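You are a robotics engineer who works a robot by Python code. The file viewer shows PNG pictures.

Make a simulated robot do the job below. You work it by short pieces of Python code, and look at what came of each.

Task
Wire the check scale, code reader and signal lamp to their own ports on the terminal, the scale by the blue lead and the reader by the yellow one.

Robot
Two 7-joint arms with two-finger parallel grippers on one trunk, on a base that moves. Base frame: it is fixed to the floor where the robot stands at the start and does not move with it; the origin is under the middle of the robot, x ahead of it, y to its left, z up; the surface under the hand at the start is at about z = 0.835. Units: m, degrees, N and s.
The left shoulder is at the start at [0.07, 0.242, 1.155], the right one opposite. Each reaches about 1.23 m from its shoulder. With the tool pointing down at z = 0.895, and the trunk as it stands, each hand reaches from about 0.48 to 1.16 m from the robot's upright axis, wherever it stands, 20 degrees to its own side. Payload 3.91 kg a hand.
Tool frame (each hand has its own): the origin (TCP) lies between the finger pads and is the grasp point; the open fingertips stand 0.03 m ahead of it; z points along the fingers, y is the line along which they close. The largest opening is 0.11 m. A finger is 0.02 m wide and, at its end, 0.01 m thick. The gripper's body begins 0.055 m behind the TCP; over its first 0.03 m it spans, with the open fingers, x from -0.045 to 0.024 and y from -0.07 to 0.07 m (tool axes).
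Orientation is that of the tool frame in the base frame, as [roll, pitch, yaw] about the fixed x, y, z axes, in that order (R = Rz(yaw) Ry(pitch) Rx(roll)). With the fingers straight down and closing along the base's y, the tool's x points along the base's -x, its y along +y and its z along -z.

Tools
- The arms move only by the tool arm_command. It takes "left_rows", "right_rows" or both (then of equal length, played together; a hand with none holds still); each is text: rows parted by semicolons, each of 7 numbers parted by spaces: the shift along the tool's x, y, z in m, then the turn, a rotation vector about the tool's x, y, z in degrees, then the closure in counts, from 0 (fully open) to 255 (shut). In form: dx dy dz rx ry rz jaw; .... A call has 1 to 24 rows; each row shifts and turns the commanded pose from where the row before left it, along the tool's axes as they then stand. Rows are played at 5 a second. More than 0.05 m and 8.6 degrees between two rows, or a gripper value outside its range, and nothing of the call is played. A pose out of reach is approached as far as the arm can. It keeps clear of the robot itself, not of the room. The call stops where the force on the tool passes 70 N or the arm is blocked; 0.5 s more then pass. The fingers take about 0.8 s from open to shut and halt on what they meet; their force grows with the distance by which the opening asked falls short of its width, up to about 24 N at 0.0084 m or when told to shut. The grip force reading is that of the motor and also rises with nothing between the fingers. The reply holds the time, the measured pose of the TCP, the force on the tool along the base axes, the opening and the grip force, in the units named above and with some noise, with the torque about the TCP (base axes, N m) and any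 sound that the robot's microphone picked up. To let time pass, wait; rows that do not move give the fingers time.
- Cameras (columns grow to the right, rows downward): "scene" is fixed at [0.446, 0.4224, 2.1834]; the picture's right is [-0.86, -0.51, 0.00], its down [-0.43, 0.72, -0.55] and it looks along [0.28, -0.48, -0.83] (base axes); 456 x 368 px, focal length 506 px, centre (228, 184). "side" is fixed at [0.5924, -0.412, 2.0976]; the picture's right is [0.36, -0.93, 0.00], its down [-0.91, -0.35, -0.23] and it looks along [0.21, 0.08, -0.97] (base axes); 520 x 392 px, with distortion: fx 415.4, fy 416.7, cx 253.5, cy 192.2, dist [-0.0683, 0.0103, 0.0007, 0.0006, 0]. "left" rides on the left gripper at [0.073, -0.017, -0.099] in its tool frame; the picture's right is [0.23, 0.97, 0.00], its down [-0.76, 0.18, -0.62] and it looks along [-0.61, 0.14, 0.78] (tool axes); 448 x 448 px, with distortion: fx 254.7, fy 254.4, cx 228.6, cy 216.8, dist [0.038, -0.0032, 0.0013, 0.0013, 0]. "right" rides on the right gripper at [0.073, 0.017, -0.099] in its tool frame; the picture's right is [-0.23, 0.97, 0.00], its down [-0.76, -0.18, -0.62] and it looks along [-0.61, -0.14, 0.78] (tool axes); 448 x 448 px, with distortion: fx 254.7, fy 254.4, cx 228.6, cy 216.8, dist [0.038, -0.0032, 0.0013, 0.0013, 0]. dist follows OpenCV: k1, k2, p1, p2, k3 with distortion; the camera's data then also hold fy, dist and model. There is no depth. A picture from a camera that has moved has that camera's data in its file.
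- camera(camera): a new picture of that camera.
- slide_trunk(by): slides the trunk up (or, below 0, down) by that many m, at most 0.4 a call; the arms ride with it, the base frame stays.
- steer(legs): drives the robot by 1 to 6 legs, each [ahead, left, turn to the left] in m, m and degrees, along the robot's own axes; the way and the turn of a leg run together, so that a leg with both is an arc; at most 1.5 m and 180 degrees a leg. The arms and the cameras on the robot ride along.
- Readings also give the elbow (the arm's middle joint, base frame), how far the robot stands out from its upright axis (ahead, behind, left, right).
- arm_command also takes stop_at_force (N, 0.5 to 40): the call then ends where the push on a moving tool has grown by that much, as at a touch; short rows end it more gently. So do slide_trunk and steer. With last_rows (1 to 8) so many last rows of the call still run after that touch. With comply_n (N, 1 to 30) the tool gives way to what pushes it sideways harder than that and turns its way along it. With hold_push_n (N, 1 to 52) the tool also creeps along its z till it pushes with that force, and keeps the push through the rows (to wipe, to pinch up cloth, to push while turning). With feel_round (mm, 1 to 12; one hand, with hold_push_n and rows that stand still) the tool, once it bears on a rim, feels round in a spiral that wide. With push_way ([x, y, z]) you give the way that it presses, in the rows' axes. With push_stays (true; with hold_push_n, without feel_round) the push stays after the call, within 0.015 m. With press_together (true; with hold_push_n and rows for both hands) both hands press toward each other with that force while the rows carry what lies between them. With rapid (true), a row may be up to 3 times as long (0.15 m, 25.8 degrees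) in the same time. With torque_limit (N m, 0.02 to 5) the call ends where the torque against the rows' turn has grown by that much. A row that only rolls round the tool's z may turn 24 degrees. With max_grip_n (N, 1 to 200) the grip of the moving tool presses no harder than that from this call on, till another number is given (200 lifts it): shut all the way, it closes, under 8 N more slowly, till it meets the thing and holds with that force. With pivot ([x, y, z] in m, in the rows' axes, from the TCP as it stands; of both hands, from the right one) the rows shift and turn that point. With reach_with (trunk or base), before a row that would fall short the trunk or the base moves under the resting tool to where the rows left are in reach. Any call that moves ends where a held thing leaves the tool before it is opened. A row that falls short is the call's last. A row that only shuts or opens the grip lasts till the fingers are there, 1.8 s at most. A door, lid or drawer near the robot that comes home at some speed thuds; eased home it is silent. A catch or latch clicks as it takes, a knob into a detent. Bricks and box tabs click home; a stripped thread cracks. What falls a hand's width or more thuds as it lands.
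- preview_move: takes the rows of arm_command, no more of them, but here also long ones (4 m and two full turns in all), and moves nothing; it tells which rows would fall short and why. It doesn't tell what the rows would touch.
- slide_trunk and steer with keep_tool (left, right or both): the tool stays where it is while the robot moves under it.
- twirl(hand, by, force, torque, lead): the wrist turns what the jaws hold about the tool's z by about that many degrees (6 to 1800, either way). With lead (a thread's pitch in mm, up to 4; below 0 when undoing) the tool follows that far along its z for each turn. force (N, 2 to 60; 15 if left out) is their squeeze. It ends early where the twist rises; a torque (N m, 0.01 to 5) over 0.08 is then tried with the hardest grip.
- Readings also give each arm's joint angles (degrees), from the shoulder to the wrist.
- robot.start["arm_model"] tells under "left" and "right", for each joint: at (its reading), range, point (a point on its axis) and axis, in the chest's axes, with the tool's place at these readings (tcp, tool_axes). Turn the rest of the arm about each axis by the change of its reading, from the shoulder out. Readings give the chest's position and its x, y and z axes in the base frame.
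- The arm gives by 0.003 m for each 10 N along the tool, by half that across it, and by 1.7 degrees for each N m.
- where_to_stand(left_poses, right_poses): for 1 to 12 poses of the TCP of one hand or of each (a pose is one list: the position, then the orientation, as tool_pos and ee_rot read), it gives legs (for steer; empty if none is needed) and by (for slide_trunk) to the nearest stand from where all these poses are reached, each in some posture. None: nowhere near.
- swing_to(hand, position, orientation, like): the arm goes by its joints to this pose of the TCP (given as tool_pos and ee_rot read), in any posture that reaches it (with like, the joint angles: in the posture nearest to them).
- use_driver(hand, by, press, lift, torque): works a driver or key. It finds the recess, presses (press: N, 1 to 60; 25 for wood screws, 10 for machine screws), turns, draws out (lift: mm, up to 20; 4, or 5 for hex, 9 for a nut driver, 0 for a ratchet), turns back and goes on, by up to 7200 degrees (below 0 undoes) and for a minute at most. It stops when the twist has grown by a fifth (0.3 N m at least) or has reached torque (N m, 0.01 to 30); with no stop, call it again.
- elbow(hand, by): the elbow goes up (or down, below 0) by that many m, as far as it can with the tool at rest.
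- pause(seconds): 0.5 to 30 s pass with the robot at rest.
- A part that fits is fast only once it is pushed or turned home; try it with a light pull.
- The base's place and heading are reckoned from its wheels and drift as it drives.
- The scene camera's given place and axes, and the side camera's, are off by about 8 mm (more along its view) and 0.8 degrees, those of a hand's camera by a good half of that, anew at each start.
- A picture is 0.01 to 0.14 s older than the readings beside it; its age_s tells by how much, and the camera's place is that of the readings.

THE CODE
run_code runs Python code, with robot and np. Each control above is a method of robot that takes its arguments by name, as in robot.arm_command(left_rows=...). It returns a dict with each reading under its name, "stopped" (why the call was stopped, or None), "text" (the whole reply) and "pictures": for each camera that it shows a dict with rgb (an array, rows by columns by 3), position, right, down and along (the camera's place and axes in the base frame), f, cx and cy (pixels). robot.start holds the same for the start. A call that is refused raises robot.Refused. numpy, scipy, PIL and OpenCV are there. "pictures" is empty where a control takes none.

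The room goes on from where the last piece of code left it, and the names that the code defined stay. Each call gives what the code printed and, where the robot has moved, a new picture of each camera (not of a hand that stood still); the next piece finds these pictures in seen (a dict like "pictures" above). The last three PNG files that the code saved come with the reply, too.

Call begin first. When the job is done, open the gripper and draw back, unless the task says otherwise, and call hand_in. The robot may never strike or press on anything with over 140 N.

Request:
begin()

```text
The code runs in /workdir/runs/start0.
t: 0.0
left_tool_pos: [0.6418, 0.0005, 1.2573]
left_ee_rot: [179.9, -0.1, -180.0]
left_contact_force: [0.2, 0.1, -0.1]
left_wrist_torque: [0.01, 0.02, 0.01]
left_finger_gap: 0.1098
left_grip_force: 0.0
left_joint angles: [97.4, 26.1, -64.8, 107.2, -74.5, 114.6, -94.0]
left_elbow: [0.5694, 0.4493, 1.2341]
right_tool_pos: [0.5769, -0.4637, 1.2178]
right_ee_rot: [179.9, 0.0, 179.9]
right_contact_force: [0.0, 0.4, -0.1]
right_wrist_torque: [0.04, -0.02, -0.01]
right_finger_gap: 0.11
right_grip_force: 0.1
right_joint angles: [-4.5, 120.9, 16.9, 117.9, 122.0, -84.8, 32.5]
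right_elbow: [0.1257, -0.7, 1.4417]
trunk travel left (down, up): [-0.6, 0.34]
robot x, y, heading: [0.0002, 0.0006, 0.2]
stands out: [0.693, 0.27, 0.535, 0.805]
chest position: [0.0097, -0.003, 1.1533]
chest axes: [[1.0, 0.0, -0.0079], [0.0, 1.0, 0.0028], [0.0079, -0.0028, 1.0]]
at 0 s; pictures: scene, right, left, side
```

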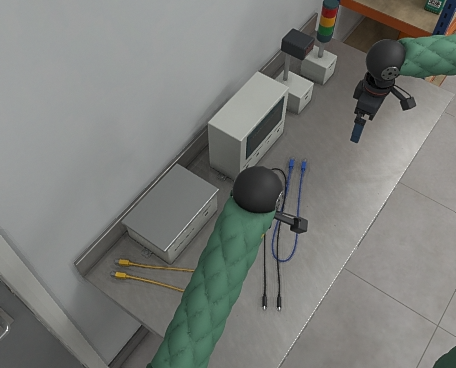

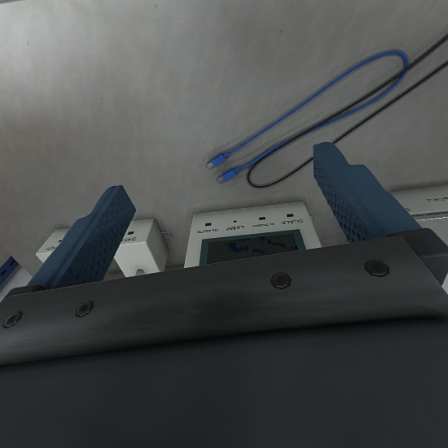

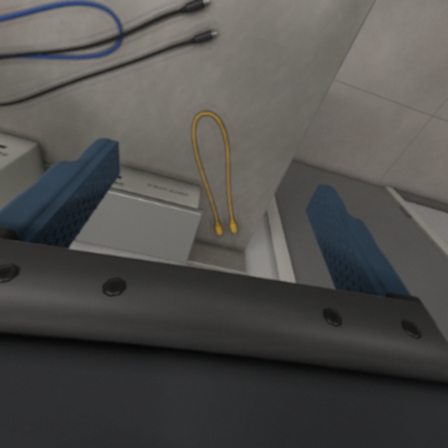

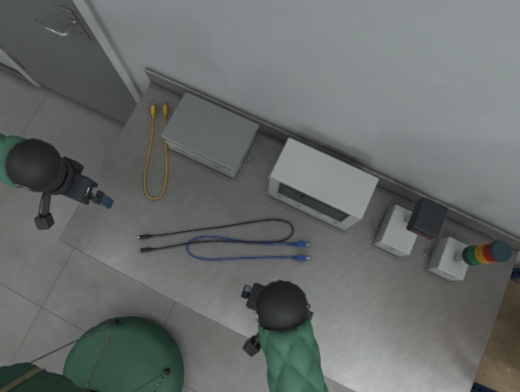

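```python
import os, json
from PIL import Image
print(os.getcwd(), os.listdir('.'))
print(robot.start.keys())
for k,v in robot.start.items():
    if k not in('pictures','text'): print(k, v)
for n,p in robot.start['pictures'].items():
    print(n, {k:(v if k!='rgb' else v.shape) for k,v in p.items()})
def up(p,name,box=None,s=3):
    im=Image.fromarray(p['rgb'])
    if box: im=im.crop(box)
    im=im.resize((int(im.width*s),int(im.height*s)),Image.BICUBIC); im.save(name)
P=robot.start['pictures']
up(P['side'],'a.png',s=2.5)
up(P['scene'],'b.png',s=2.5)
up(P['right'],'c.png',(0,0,448,300),s=3)
```

```text
/workdir/runs/start0 ['now.json', '.link', '.new', '.mark', '.shown', 'printed.txt', 'pics']
dict_keys(['stopped', 'text', 't', 'left_tool_pos', 'left_ee_rot', 'left_contact_force', 'left_wrist_torque', 'left_finger_gap', 'left_grip_force', 'left_joint angles', 'left_elbow', 'right_tool_pos', 'right_ee_rot', 'right_contact_force', 'right_wrist_torque', 'right_finger_gap', 'right_grip_force', 'right_joint angles', 'right_elbow', 'trunk travel left (down, up)', 'robot x, y, heading', 'stands out', 'chest position', 'chest axes', 'pictures', 'arm_model'])
stopped None
t 0.0
left_tool_pos [0.6418, 0.0005, 1.2573]
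left_ee_rot [179.9, -0.1, -180.0]
left_contact_force [0.2, 0.1, -0.1]
left_wrist_torque [0.01, 0.02, 0.01]
left_finger_gap 0.1098
left_grip_force 0.0
left_joint angles [97.4, 26.1, -64.8, 107.2, -74.5, 114.6, -94.0]
left_elbow [0.5694, 0.4493, 1.2341]
right_tool_pos [0.5769, -0.4637, 1.2178]
right_ee_rot [179.9, 0.0, 179.9]
right_contact_force [0.0, 0.4, -0.1]
right_wrist_torque [0.04, -0.02, -0.01]
right_finger_gap 0.11
right_grip_force 0.1
right_joint angles [-4.5, 120.9, 16.9, 117.9, 122.0, -84.8, 32.5]
right_elbow [0.1257, -0.7, 1.4417]
trunk travel left (down, up) [-0.6, 0.34]
robot x, y, heading [0.0002, 0.0006, 0.2]
stands out [0.693, 0.27, 0.535, 0.805]
chest position [0.0097, -0.003, 1.1533]
chest axes [[1.0, 0.0, -0.0079], [0.0, 1.0, 0.0028], [0.0079, -0.0028, 1.0]]
arm_model {'left': {'at': [97.37, 26.07, -64.83, 107.21, -74.47, 114.56, -94.02], 'range': [[-66.0, 170.0], [-23.0, 147.0], [-147.0, 147.0], [2.0, 144.0], [-164.0, 164.0], [-115.0, 115.0], [-172.0, 172.0]], 'point': [[0.0608, 0.1591, 0.0008], [0.0608, 0.2458, 0.0005], [0.2052, 0.3171, 0.0202], [0.5546, 0.4535, 0.0837], [0.599, 0.3155, 0.1604], [0.6186, 0.0082, 0.3032], [0.6195, 0.008, 0.2482]], 'axis': [[0.0, -1.0, 0.0028], [-0.1361, 0.0028, 0.9907], [-0.8899, -0.4398, -0.121], [0.3084, -0.3845, -0.8701], [-0.0578, 0.9054, -0.4206], [0.9974, 0.0704, 0.0146], [-0.0149, 0.0044, 0.9999]], 'slides': [False, False, False, False, False, False, False], 'tcp': [0.6215, 0.0074, 0.1132], 'tool_axes': [[-0.9999, -0.0004, -0.0149], [-0.0003, 1.0, -0.0044], [0.0149, -0.0044, -0.9999]]}, 'right': {'at': [-4.46, 120.88, 16.86, 117.93, 122.02, -84.77, 32.46], 'range': [[-66.0, 170.0], [-23.0, 147.0], [-147.0, 147.0], [2.0, 144.0], [-164.0, 164.0], [-115.0, 115.0], [-172.0, 172.0]], 'point': [[0.0608, -0.1526, 0.0017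], [0.0608, -0.2392, 0.0019], [0.0666, -0.3783, 0.0854], [0.1163, -0.6971, 0.2868], [0.2688, -0.6374, 0.2939], [0.5547, -0.4564, 0.2664], [0.5556, -0.4567, 0.2114]], 'axis': [[0.0, -1.0, 0.0028], [-0.9976, 0.0002, 0.0698], [0.0358, -0.8568, 0.5144], [-0.2319, 0.4935, 0.8382], [0.8421, 0.5332, -0.0809], [0.5358, -0.8442, 0.0127], [0.0155, -0.0052, -0.9999]], 'slides': [False, False, False, False, False, False, False], 'tcp': [0.5576, -0.4574, 0.0764], 'tool_axes': [[-0.9999, 0.0009, -0.0155], [0.001, 1.0, -0.0052], [0.0155, -0.0052, -0.9999]]}}
scene {'position': array([0.446 , 0.4224, 2.1834]), 'right': array([-0.8598, -0.5107,  0.    ]), 'down': array([-0.4251,  0.7157, -0.5542]), 'along': array([ 0.283 , -0.4765, -0.8324]), 'f': 505.5, 'cx': 228.0, 'cy': 184.0, 'age_s': 0.086, 'rgb': (368, 456, 3)}
right {'position': array([ 0.5028, -0.4472,  1.3166]), 'right': array([ 2.280e-01,  9.736e-01, -1.000e-04]), 'down': array([ 0.762 , -0.1784,  0.6225]), 'along': array([ 0.6061, -0.142 , -0.7826]), 'f': 254.7, 'cx': 228.6, 'cy': 216.8, 'fy': 254.4, 'dist': array([ 0.038 , -0.0032,  0.0013,  0.0013,  0.    ]), 'model': 'radial', 'age_s': 0.081, 'rgb': (448, 448, 3)}
left {'position': array([ 0.5691, -0.0165,  1.3559]), 'right': array([-2.284e-01,  9.736e-01,  3.000e-04]), 'down': array([0.7611, 0.1784, 0.6236]), 'along': array([ 0.607 ,  0.1427, -0.7818]), 'f': 254.7, 'cx': 228.6, 'cy': 216.8, 'fy': 254.4, 'dist': array([ 0.038 , -0.0032,  0.0013,  0.0013,  0.    ]), 'model': 'radial', 'age_s': 0.075, 'rgb': (448, 448, 3)}
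side {'position': array([ 0.5924, -0.412 ,  2.0976]), 'right': array([ 0.3578, -0.9338,  0.    ]), 'down': array([-0.909 , -0.3483, -0.2289]), 'along': array([ 0.2137,  0.0819, -0.9735]), 'f': 415.4, 'cx': 253.5, 'cy': 192.2, 'fy': 416.7, 'dist': array([-0.0683,  0.0103,  0.0007,  0.0006,  0.    ]), 'model': 'radial', 'age_s': 0.092, 'rgb': (392, 520, 3)}
at 0 s; pictures: a.png, b.png, c.png
```

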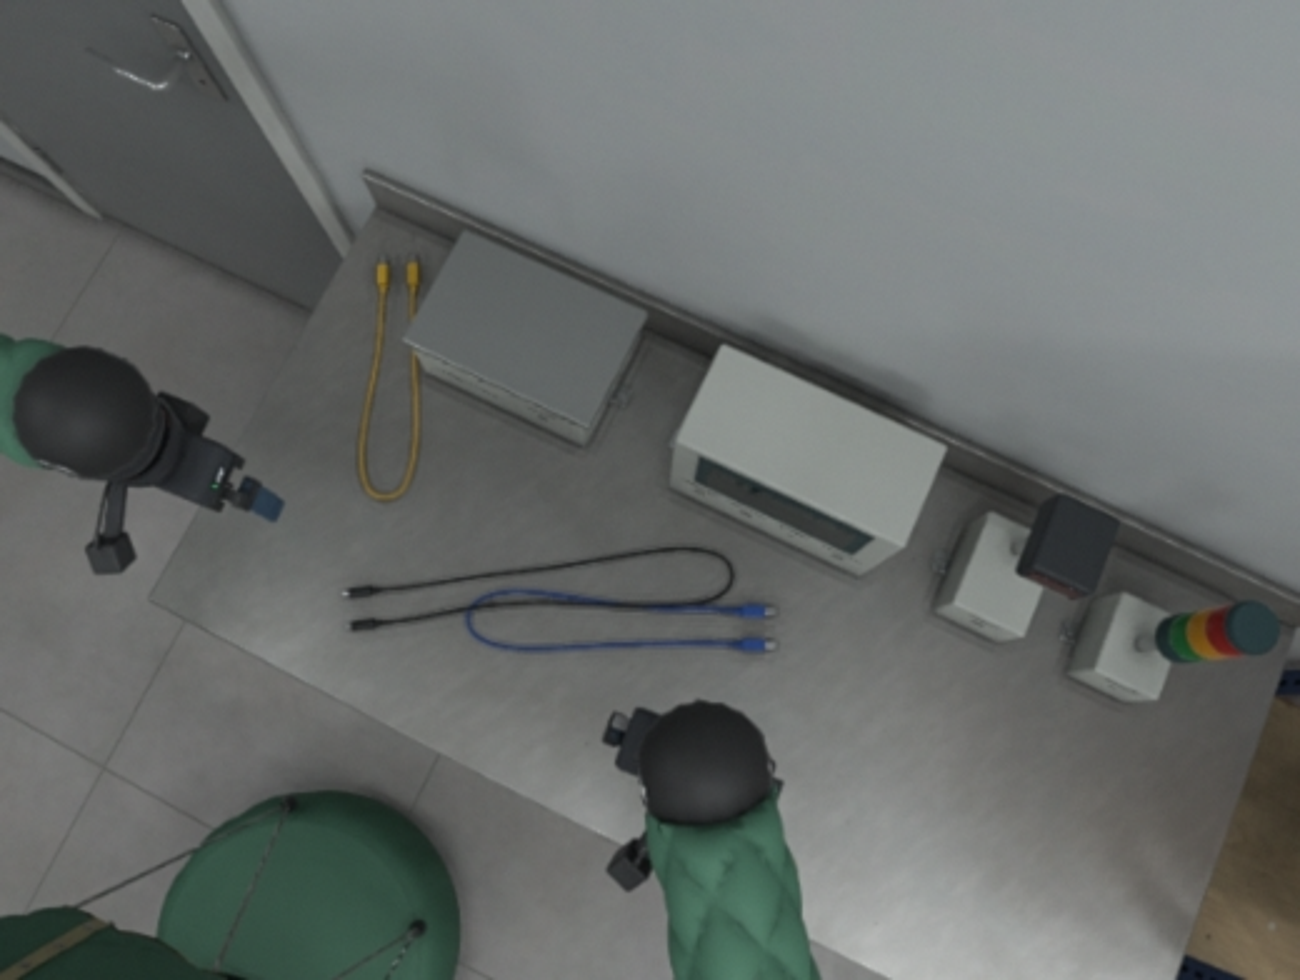

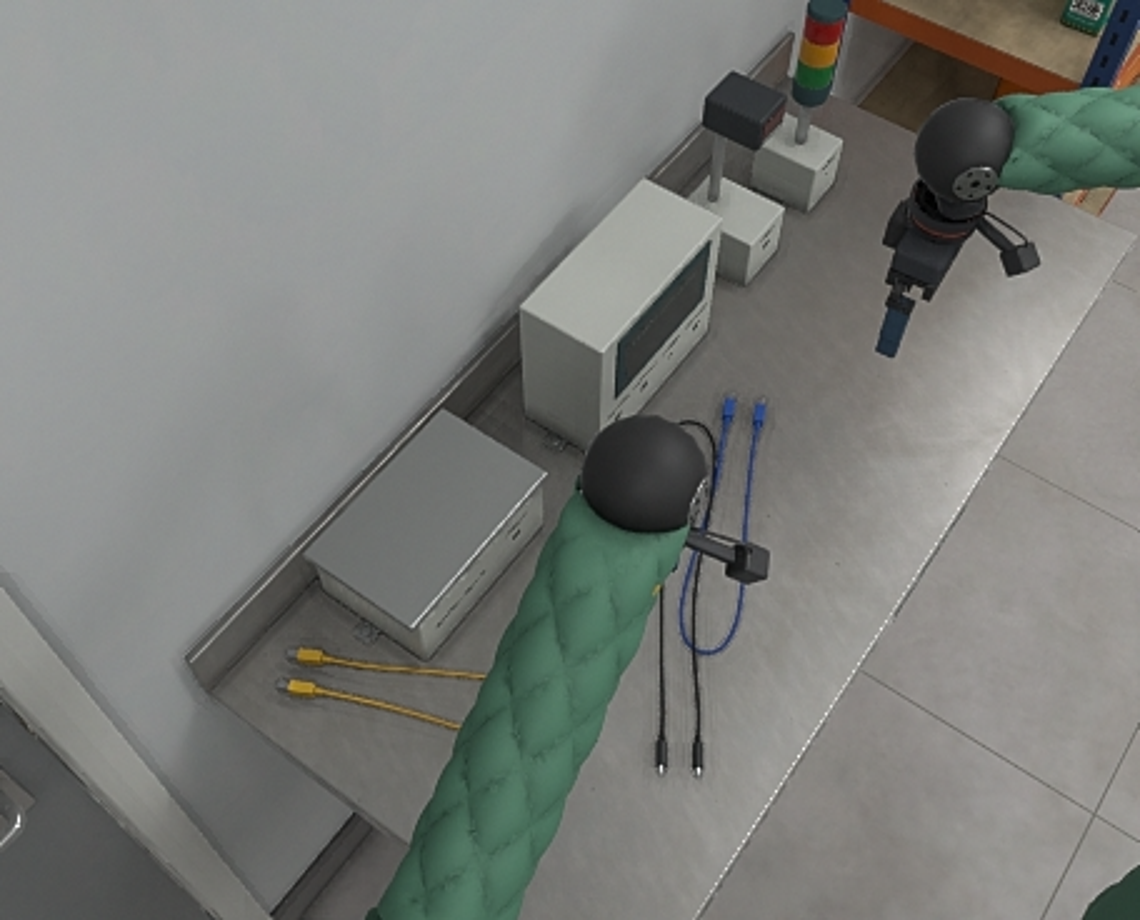

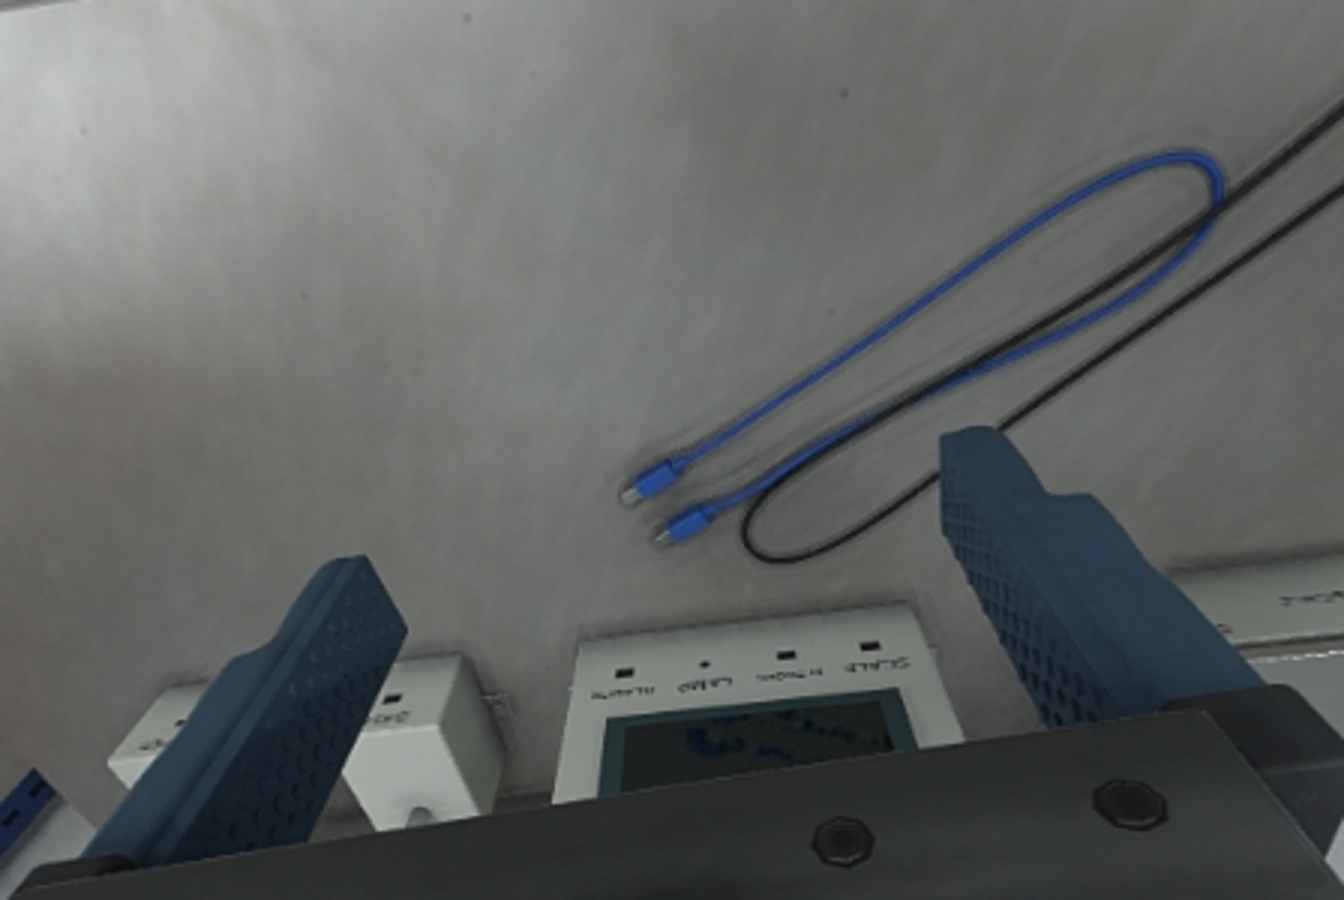

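```python
import cv2, time
from scipy.spatial.transform import Rotation as Rot
np.set_printoptions(precision=4,suppress=True,linewidth=160)
def KD(p):
    K=np.array([[p['f'],0,p['cx']],[0,p.get('fy',p['f']),p['cy']],[0,0,1.]])
    return K,np.array(p.get('dist',np.zeros(5)),float)
def camR(p):
    M=np.stack([p['right'],p['down'],p['along']],1)
    U,_,Vt=np.linalg.svd(M); return U@Vt
def ray(p,u,v):
    K,D=KD(p)
    x=cv2.undistortPoints(np.array([[[u,v]]],float),K,D)[0,0]
    d=camR(p)@np.array([x[0],x[1],1.]); return np.array(p['position']),d/np.linalg.norm(d)
def onz(p,u,v,z=0.835):
    o,d=ray(p,u,v); return o+d*(z-o[2])/d[2]
def onplane(p,u,v,p0,n):
    o,d=ray(p,u,v); return o+d*np.dot(np.array(p0)-o,n)/np.dot(d,n)
def proj(p,X):
    K,D=KD(p); X=np.atleast_2d(X).astype(float)
    Xc=(X-p['position'])@camR(p)
    uv,_=cv2.projectPoints(Xc,np.zeros(3),np.zeros(3),K,D); return uv.reshape(-1,2).squeeze()
def tri(obs):
    A=np.zeros((3,3));b=np.zeros(3)
    for p,u,v in obs:
        o,d=ray(p,u,v); M=np.eye(3)-np.outer(d,d); A+=M;b+=M@o
    X=np.linalg.solve(A,b)
    return X,[np.round(proj(p,X)-np.array([u,v]),1) for p,u,v in obs]
S=P['side']
for n,(u,v),z in [('tblNL',(150,598),.835),('tblFL',(378,210),.835),('tbl edge',(810,940),.835),('tblR',(1280,690),.835),('tblR2',(1180,975),.835),
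  ('yel1',(383,272),.842),('yel2',(413,272),.842),('yel loop',(385,497),.838),('blue1',(755,611),.842),('blue2',(755,645),.842),('blue loop',(468,620),.838),
  ('blk1',(360,592),.84),('blk2',(362,625),.84),('blk loop',(732,575),.838),
  ('term L',(670,487),.835),('term R',(860,575),.835),('scale L',(424,372),.835),('scale R',(583,443),.835),('rd L',(935,610),.835),('rd R',(998,642),.835),('lamp L',(1068,676),.835),('lamp R',(1128,702),.835)]:
    print(n,onz(S,u/2.5,v/2.5,z))
Rr=P['right']
for n,(u,v),z in [('blue1',(688,524),.842),('blue2',(655,480),.842),('termL',(910,603),.835),('termR',(582,640),.835),('rdL',(460,653),.835)]:
    print(n,onz(Rr,u/3,v/3,z))
print(os.listdir('pics'))
```

```text
tblNL [0.5169 0.1996 0.835 ]
tblFL [1.0943 0.1484 0.835 ]
tbl edge [ 0.4383 -0.6873  0.835 ]
tblR [ 0.9077 -1.1386  0.835 ]
tblR2 [ 0.5488 -1.1052  0.835 ]
yel1 [1.0122 0.1016 0.842 ]
yel2 [1.0261 0.0645 0.842 ]
yel loop [ 0.7384 -0.0239  0.838 ]
blue1 [ 0.7697 -0.5009  0.842 ]
blue2 [ 0.7314 -0.5146  0.842 ]
blue loop [ 0.6355 -0.1804  0.838 ]
blk1 [ 0.6189 -0.044   0.84  ]
blk2 [ 0.5833 -0.0627  0.84  ]
blk loop [ 0.8015 -0.4603  0.838 ]
term L [ 0.878 -0.351  0.835]
term R [ 0.8581 -0.6074  0.835 ]
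scale L [ 0.9065 -0.0028  0.835 ]
scale R [ 0.8919 -0.2287  0.835 ]
rd L [ 0.8501 -0.7071  0.835 ]
rd R [ 0.8404 -0.7912  0.835 ]
lamp L [ 0.8315 -0.8838  0.835 ]
lamp R [ 0.8275 -0.962   0.835 ]
blue1 [ 0.7603 -0.506   0.842 ]
blue2 [ 0.7227 -0.5201  0.842 ]
termL [ 0.8696 -0.3572  0.835 ]
termR [ 0.8466 -0.6127  0.835 ]
rdL [ 0.8368 -0.7123  0.835 ]
['001_scene.png', '001_right.png', '000_scene.png', '000_left.json', '001_right.json', '000_left.png', '000_scene.json', '001_side.png', '001_side.json', '000_right.png', '001_left.png', '001_left.json', '000_side.json', '001_scene.json', '000_right.json', '000_side.png']
at 0 s; pictures: none, as the robot has not moved
```

```python
ST={'last':robot.start}
JAW={'left':0,'right':0}
def upd(r):
    ST['last']=r; return r
def pose(h,r=None):
    r=r or ST['last']
    return np.array(r[h+'_tool_pos']),Rot.from_euler('xyz',r[h+'_ee_rot'],degrees=True).as_matrix()
def RT(yaw,tilt,roll=0):
    # yaw about base z; tilt forward; roll about the horizontal forward axis
    R0=np.diag([-1.,1,-1])
    return (Rot.from_euler('z',yaw,degrees=True)*Rot.from_euler('x',roll,degrees=True)*Rot.from_euler('y',-tilt,degrees=True)).as_matrix()@R0
def eul(R): return Rot.from_matrix(R).as_euler('xyz',degrees=True)
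def mkrows(p0,R0,p1,R1,jaw,step=0.04,astep=7.0,nmin=1):
    rv=Rot.from_matrix(R0.T@R1).as_rotvec()
    n=int(max(nmin,np.ceil(np.linalg.norm(p1-p0)/step),np.ceil(np.degrees(np.linalg.norm(rv))/astep)))
    rows=[];Rc=R0.copy();dR=Rot.from_rotvec(rv/n).as_matrix()
    for i in range(n):
        d=Rc.T@((p1-p0)/n)
        rows.append(list(d)+list(np.degrees(rv/n))+[jaw]); Rc=Rc@dR
    return rows
def rs(rows): return '; '.join(' '.join('%.5f'%x for x in r[:6])+' %d'%r[6] for r in rows)
def brief(h,r=None):
    r=r or ST['last']
    print('t',r['t'],h,'pos',r[h+'_tool_pos'],'rot',r[h+'_ee_rot'],'F',r[h+'_contact_force'],'T',r[h+'_wrist_torque'],'gap',r[h+'_finger_gap'],'gf',r[h+'_grip_force'],'stop',r['stopped'])
def play(h,rows,**kw):
    r=None
    for i in range(0,len(rows),24):
        r=upd(robot.arm_command(**{h+'_rows':rs(rows[i:i+24])},**kw))
        if r['stopped']: break
    return r
def go(h,p,R=None,jaw=None,step=0.04,astep=7.0,hold=0,nmin=1,quiet=False,**kw):
    p0,R0=pose(h)
    if R is None: R=R0
    if jaw is not None: JAW[h]=jaw
    rows=mkrows(p0,R0,np.array(p,float),R,JAW[h],step,astep,nmin)+[[0]*6+[JAW[h]]]*hold
    r=play(h,rows,**kw)
    if not quiet: brief(h)
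    return r
def prev(h,p,R):
    p0,R0=pose(h)
    rows=mkrows(p0,R0,np.array(p,float),R,JAW[h],0.1,15)
    r=robot.preview_move(**{h+'_rows':rs(rows)}); print(r['text'])
def cam(n):
    r=robot.camera(camera=n); return r['pictures'][n]
def show(p,name,box=None,s=3,flip=False):
    im=Image.fromarray(p['rgb'])
    if box: im=im.crop(box)
    im=im.resize((int(im.width*s),int(im.height*s)),Image.BICUBIC)
    if flip: im=im.rotate(180)
    im.save(name)
print(RT(0,30))
prev('right',[0.70,-0.48,0.98],RT(-5,30))
```

```text
[[-0.866  0.     0.5  ]
 [ 0.     1.     0.   ]
 [-0.5    0.    -0.866]]
every row is in reach
at 0 s; pictures: scene, side
```

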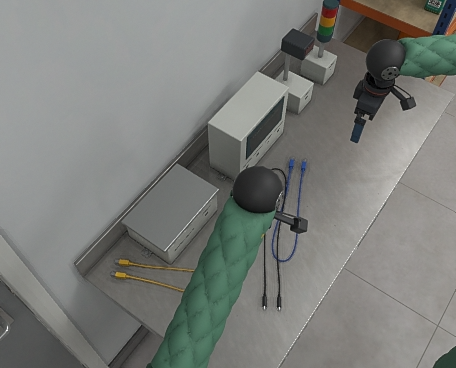

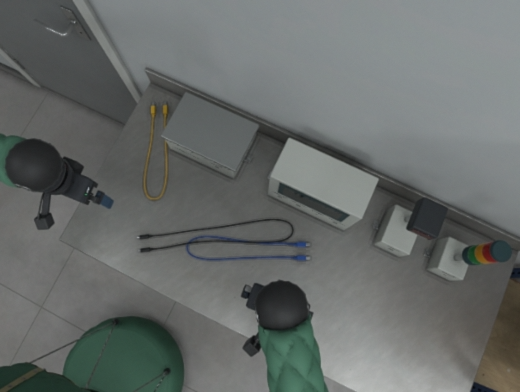

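```python
r=go('right',[0.72,-0.47,0.96],RT(-5,25),hold=2)
V={}
V['t1']=cam('right')
show(V['t1'],'a.png',(0,0,448,300),3,True)
print(r['right_joint angles'],r['right_elbow'])
```

```text
t 3.0 right pos [0.7244, -0.4719, 0.9605] rot [-179.9, 24.9, 175.3] F [-0.1, -0.3, 0.9] T [0.0, 0.05, -0.03] gap 0.11 gf 0.2 stop None
[-33.4, 122.4, 15.9, 117.3, 81.4, -43.1, 57.5] [0.2672, -0.6968, 1.3821]
at 3 s; pictures: scene, right, side, a.png
```

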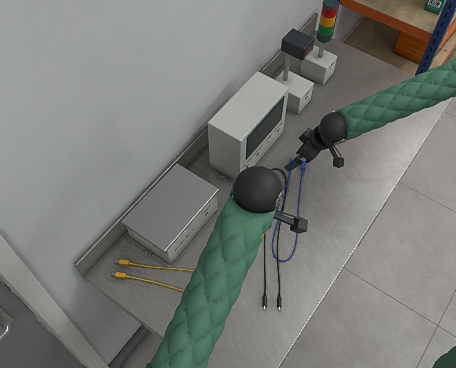

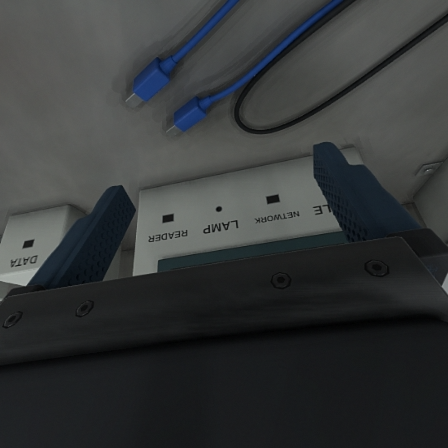

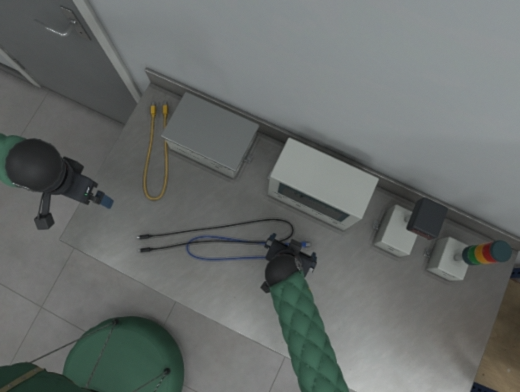

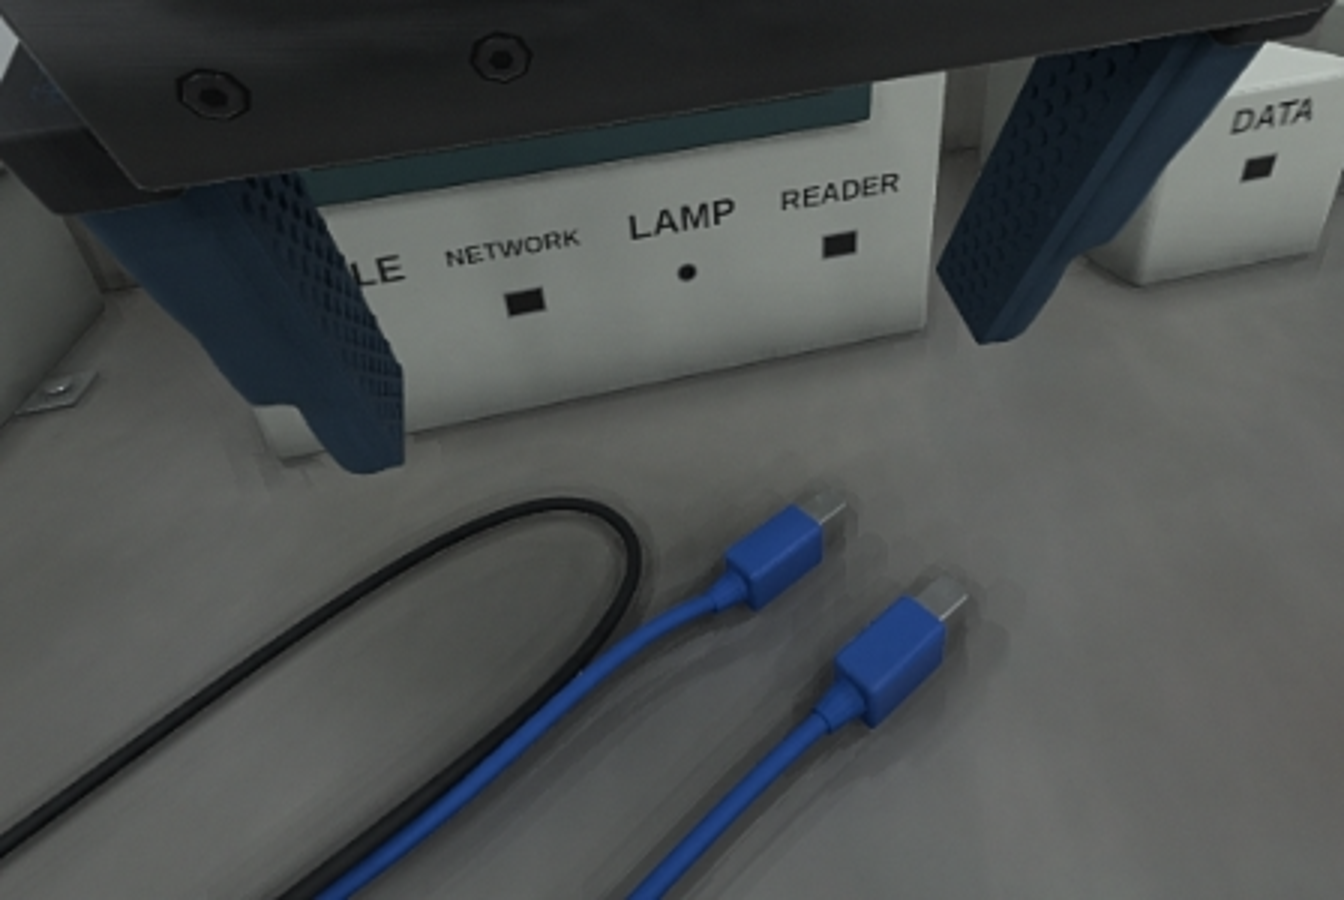

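```python
def snap(h,name):
    r=upd(robot.pause(seconds=0.5))
    p=dict(cam(h)); p['tp'],p['tR']=pose(h,r); p['hand']=h; V[name]=p; return p
print(robot.camera(camera='right').keys())
snap('right','t1')
def unflip(u,v,s=3,W=448,H=300): return W-u/s-0.5,H-v/s-0.5
for n,a,b in [('net',(525,302),(786,655)),('lamp',(687,272),(704,664)),('reader',(839,244),(625,673)),('data',(1258,168),(392,699))]:
    print(n,tri([(V['t1'],*unflip(*a)),(P['right'],b[0]/3-.5,b[1]/3-.5)]))
go('right',[0.78,-0.41,0.92],RT(-5,30),hold=1)
snap('right','t2'); brief('right')
show(V['t2'],'a.png',(0,0,448,300),3,True)
```

```text
dict_keys(['stopped', 'text', 'taken', 'pictures'])
net (array([ 0.8564, -0.4559,  0.8847]), [array([-0.7,  0.1]), array([ 0.4, -0. ])])
lamp (array([ 0.8522, -0.5154,  0.8839]), [array([-1. , -0.1]), array([0.5, 0.1])])
reader (array([ 0.8481, -0.5747,  0.8831]), [array([-0.8, -0.2]), array([0.4, 0.2])])
data (array([ 0.8345, -0.7557,  0.8809]), [array([-0.9, -0.4]), array([0.3, 0.3])])
t 4.8 right pos [0.7767, -0.4073, 0.9221] rot [-180.0, 30.1, 175.0] F [0.0, -0.4, -0.1] T [0.0, 0.0, -0.01] gap 0.11 gf 0.0 stop None
t 5.3 right pos [0.7783, -0.4056, 0.9214] rot [180.0, 29.9, 175.0] F [-0.2, 0.0, -0.3] T [-0.01, 0.0, 0.01] gap 0.11 gf 0.0 stop None
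at 5 s; pictures: scene, right, side, a.png
```

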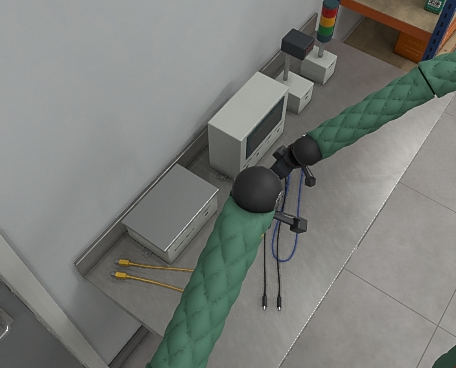

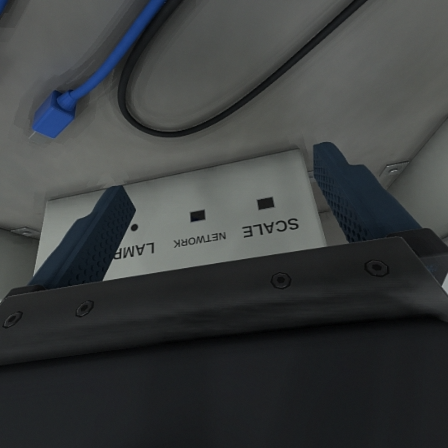

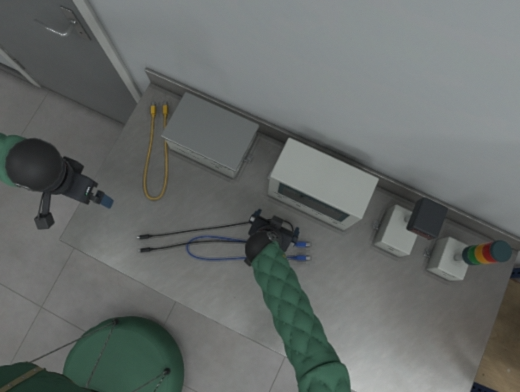

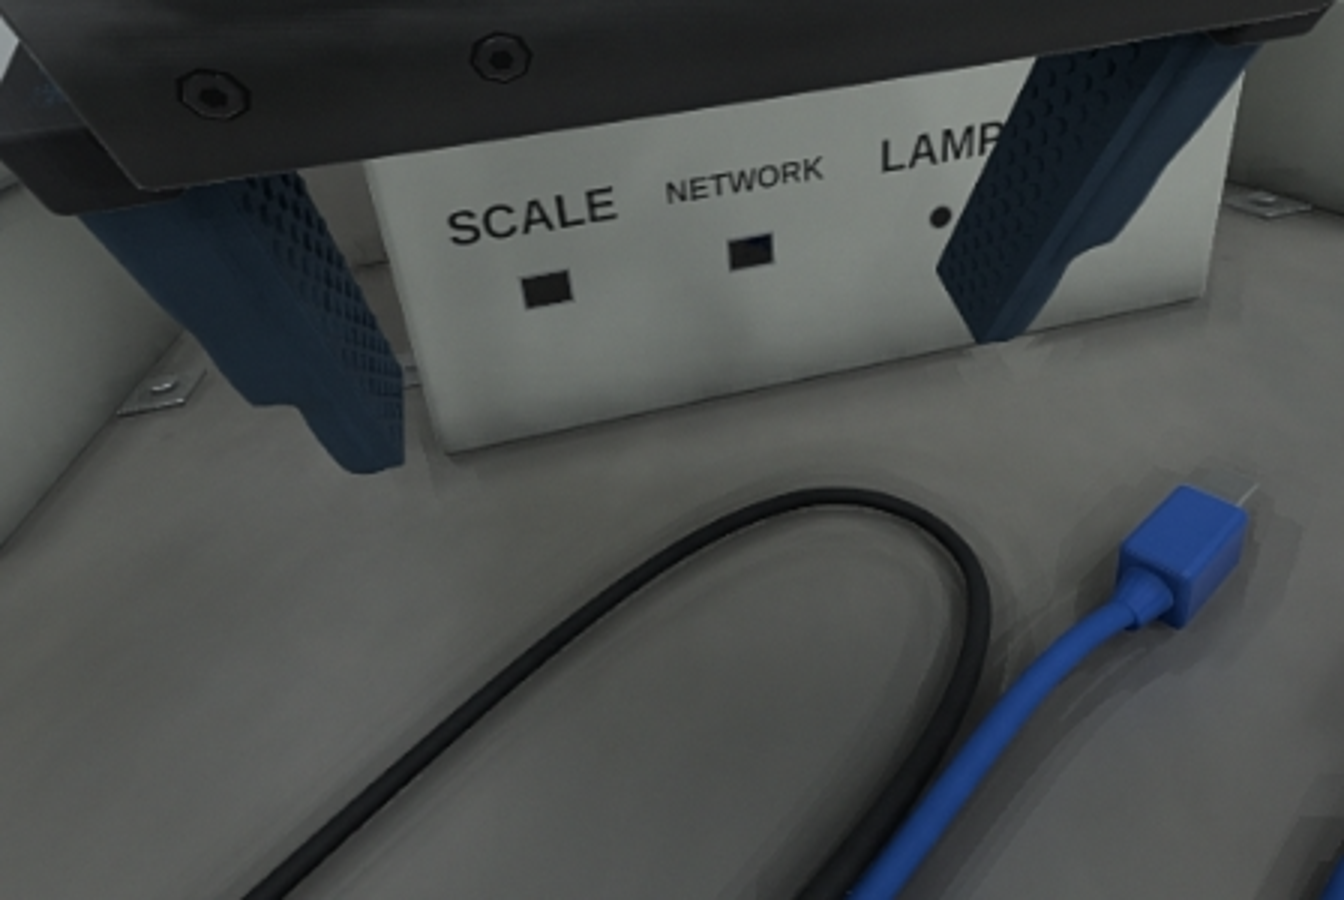

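```python
print(V['t1']['tp'])
go('right',[0.775,-0.48,0.93],RT(-25,25),hold=1); snap('right','t3'); brief('right')
go('right',[0.765,-0.54,0.91],RT(15,35),hold=1); snap('right','t4'); brief('right')
go('right',[0.765,-0.565,0.90],RT(-5,35),hold=1); snap('right','t5'); brief('right')
show(V['t3'],'a.png',(0,0,448,300),2,True)
show(V['t4'],'b.png',(0,0,448,300),2,True)
show(V['t5'],'c.png',(0,0,448,300),2,True)
print(ST['last']['right_joint angles'])
```

```text
[ 0.7248 -0.4718  0.9603]
t 6.2 right pos [0.7728, -0.4826, 0.9326] rot [179.9, 25.1, 154.6] F [-0.2, 0.3, 1.5] T [-0.01, -0.05, 0.01] gap 0.11 gf 0.0 stop None
t 6.7 right pos [0.7728, -0.4826, 0.9326] rot [180.0, 25.1, 154.7] F [-0.5, 0.5, -0.2] T [0.0, -0.02, -0.01] gap 0.11 gf 0.0 stop None
t 8.9 right pos [0.7624, -0.5405, 0.9084] rot [179.8, 35.2, -165.1] F [-0.5, -0.5, -0.3] T [0.01, 0.0, -0.03] gap 0.11 gf 0.0 stop None
t 9.4 right pos [0.7626, -0.5403, 0.9083] rot [179.7, 35.1, -165.1] F [0.5, 0.0, -0.1] T [0.0, 0.0, 0.03] gap 0.11 gf 0.1 stop None
t 10.6 right pos [0.7651, -0.5652, 0.8997] rot [-179.8, 35.2, 175.1] F [-0.1, -0.4, -1.0] T [-0.02, 0.02, -0.02] gap 0.11 gf 0.1 stop None
t 11.1 right pos [0.7652, -0.5652, 0.8996] rot [-179.7, 35.4, 175.4] F [-0.1, -0.4, -0.3] T [-0.02, 0.0, 0.02] gap 0.11 gf 0.1 stop None
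[-40.1, 114.9, 16.0, 109.8, 64.2, -33.9, 59.9]
at 11 s; pictures: scene, right, side, a.png, b.png, c.png
```

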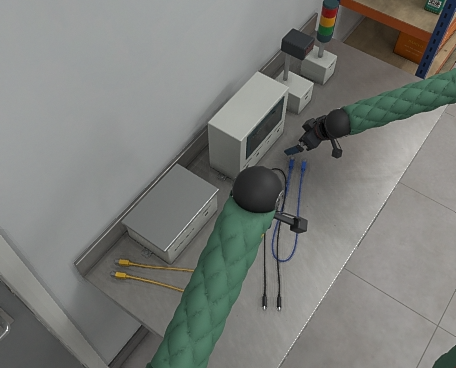

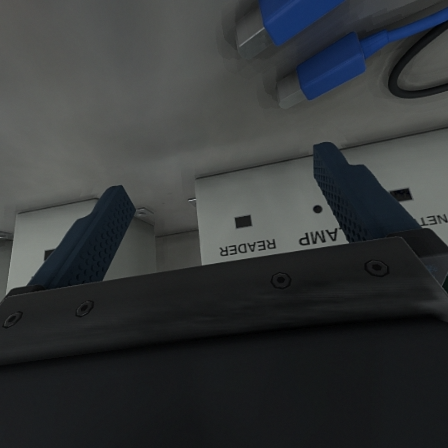

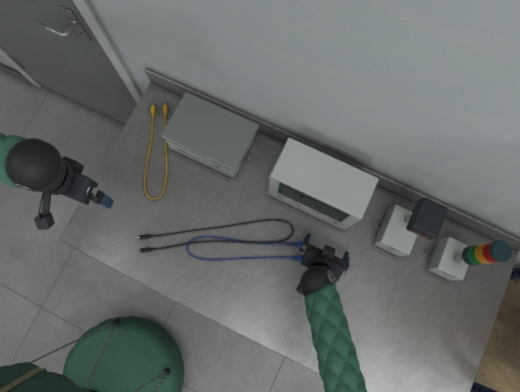

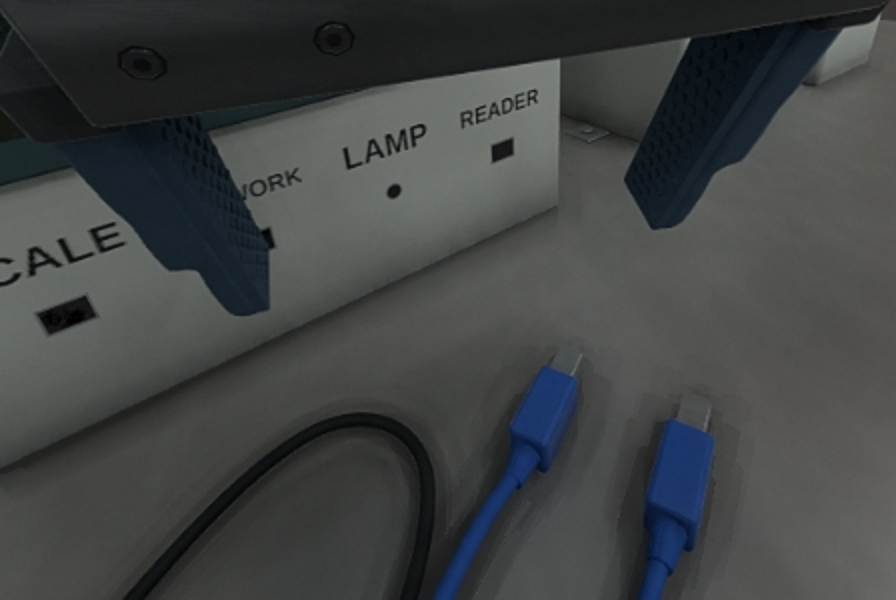

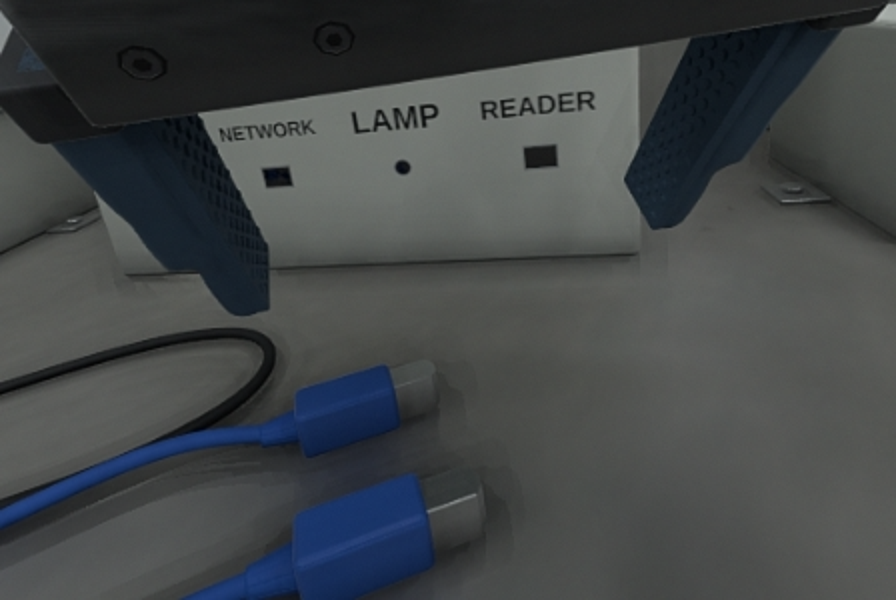

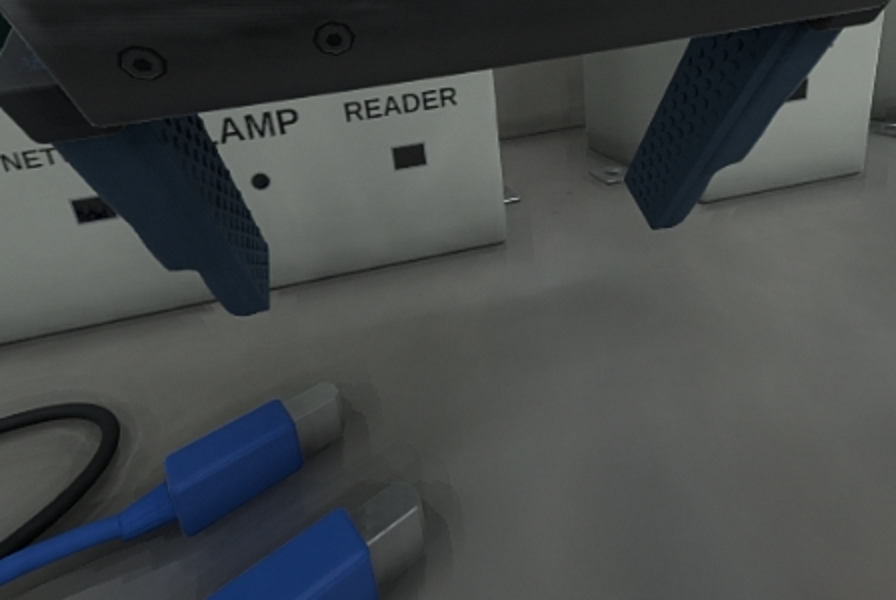

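```python
go('right',[0.74,-0.66,0.92],RT(-5,30),hold=1); snap('right','r0')
go('right',[0.75,-0.745,0.90],RT(-5,35),hold=1); snap('right','r1')
go('right',[0.74,-0.83,0.92],RT(-5,30),hold=1); snap('right','r2')
go('right',[0.735,-0.92,0.90],RT(-5,35),hold=1); snap('right','r3')
show(V['r1'],'a.png',(0,0,448,300),2,True)
show(V['r2'],'b.png',(0,0,448,300),2,True)
show(V['r3'],'c.png',(0,0,448,300),2,True)
print(ST['last']['right_joint angles'])
```

```text
t 12.9 right pos [0.7389, -0.6628, 0.9198] rot [179.9, 29.8, 174.7] F [0.0, -0.3, 0.0] T [-0.01, -0.02, -0.03] gap 0.11 gf 0.1 stop None
t 14.7 right pos [0.7528, -0.7417, 0.8996] rot [179.9, 34.9, 175.0] F [0.6, 0.6, 0.5] T [0.01, -0.02, 0.0] gap 0.11 gf 0.0 stop None
t 16.3 right pos [0.7433, -0.8279, 0.9209] rot [-180.0, 30.4, 175.2] F [-0.3, -0.3, -0.2] T [-0.02, 0.01, 0.01] gap 0.11 gf 0.1 stop None
t 17.9 right pos [0.7351, -0.9174, 0.9007] rot [-179.9, 34.5, 175.2] F [-0.3, -0.4, -0.4] T [-0.01, -0.02, -0.02] gap 0.11 gf 0.2 stop None
[-36.5, 99.1, 16.8, 76.5, 107.7, -37.7, -9.5]
at 18 s; pictures: scene, right, side, a.png, b.png, c.png
```

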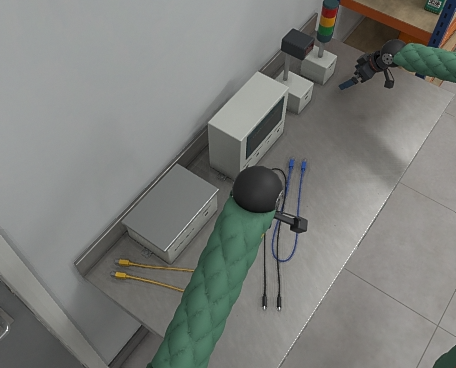

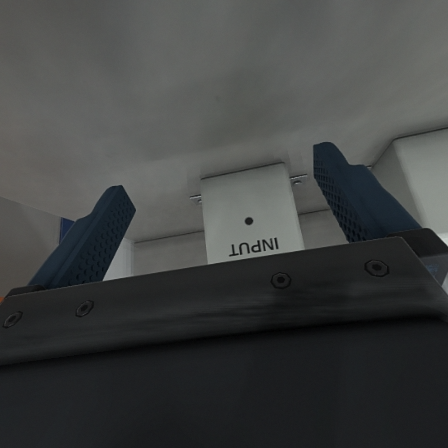

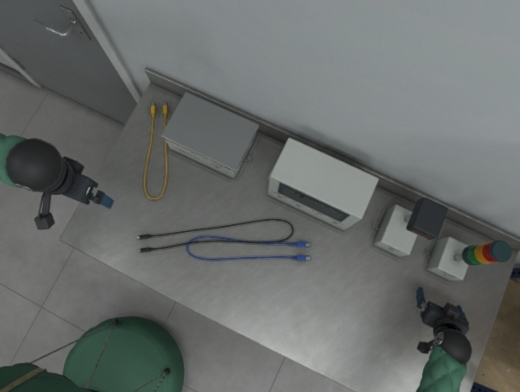

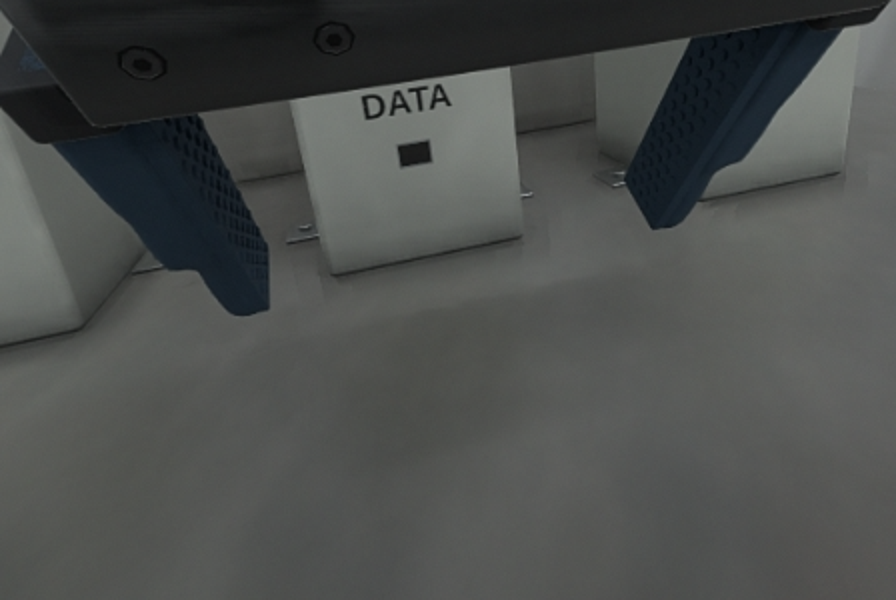

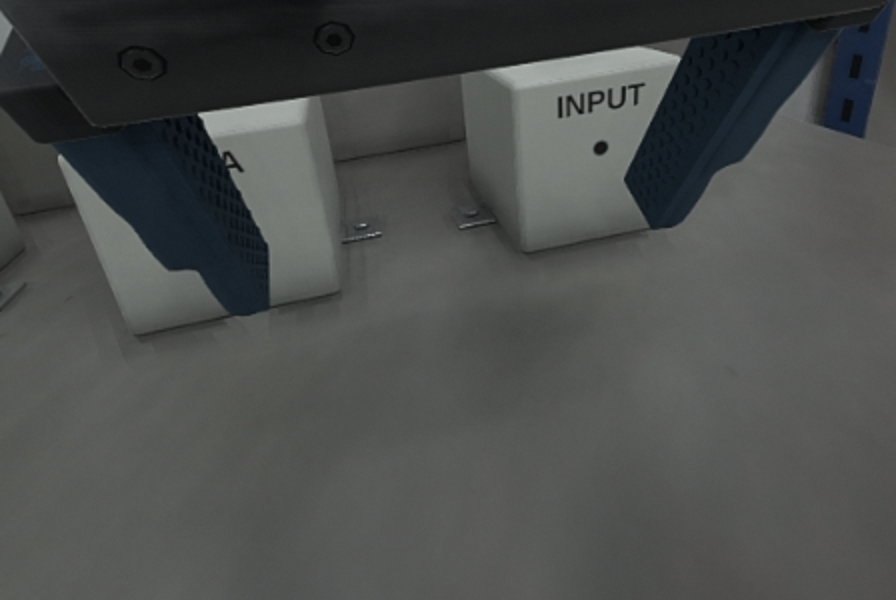

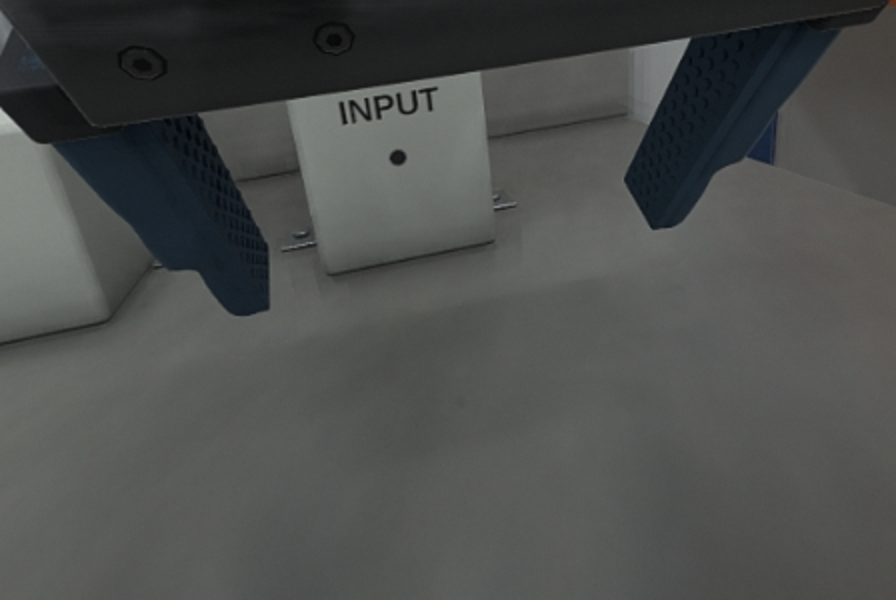

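```python
go('left',[0.55,0.42,1.25],RT(0,0),hold=1)
print(ST['last']['left_joint angles'],ST['last']['left_elbow'])
go('right',[0.70,-0.6,0.98],RT(-5,30))
go('right',[0.76,-0.27,0.94],RT(-5,30),hold=1); snap('right','s0')
go('right',[0.80,-0.17,0.905],RT(-5,35),hold=1); snap('right','s1')
show(V['s0'],'a.png',(0,0,448,300),2,True)
show(V['s1'],'b.png',(0,0,448,300),2,True)
print(ST['last']['right_joint angles'])
```

```text
t 21.8 left pos [0.5508, 0.4211, 1.2497] rot [180.0, 0.0, -180.0] F [0.5, 0.6, -0.4] T [-0.02, -0.01, 0.03] gap 0.1098 gf 0.1 stop None
[111.6, 74.5, -79.0, 120.6, -67.5, 113.5, -128.6] [0.234, 0.7529, 1.2311]
t 24.4 right pos [0.6994, -0.6007, 0.9821] rot [-179.8, 30.2, 174.8] F [0.8, -0.3, 0.0] T [0.04, -0.01, 0.02] gap 0.11 gf 0.0 stop None
t 27.5 right pos [0.7578, -0.2714, 0.9392] rot [-179.9, 29.7, 175.1] F [-0.3, 0.3, 0.3] T [0.0, -0.01, 0.02] gap 0.11 gf 0.1 stop None
t 29.3 right pos [0.8002, -0.1722, 0.9049] rot [179.6, 35.2, 174.7] F [0.0, 0.7, 0.4] T [0.01, 0.01, -0.01] gap 0.11 gf 0.1 stop None
[-61.8, 145.4, 43.1, 114.7, 56.5, -51.3, 100.0]
at 30 s; pictures: scene, right, left, side, a.png, b.png
```

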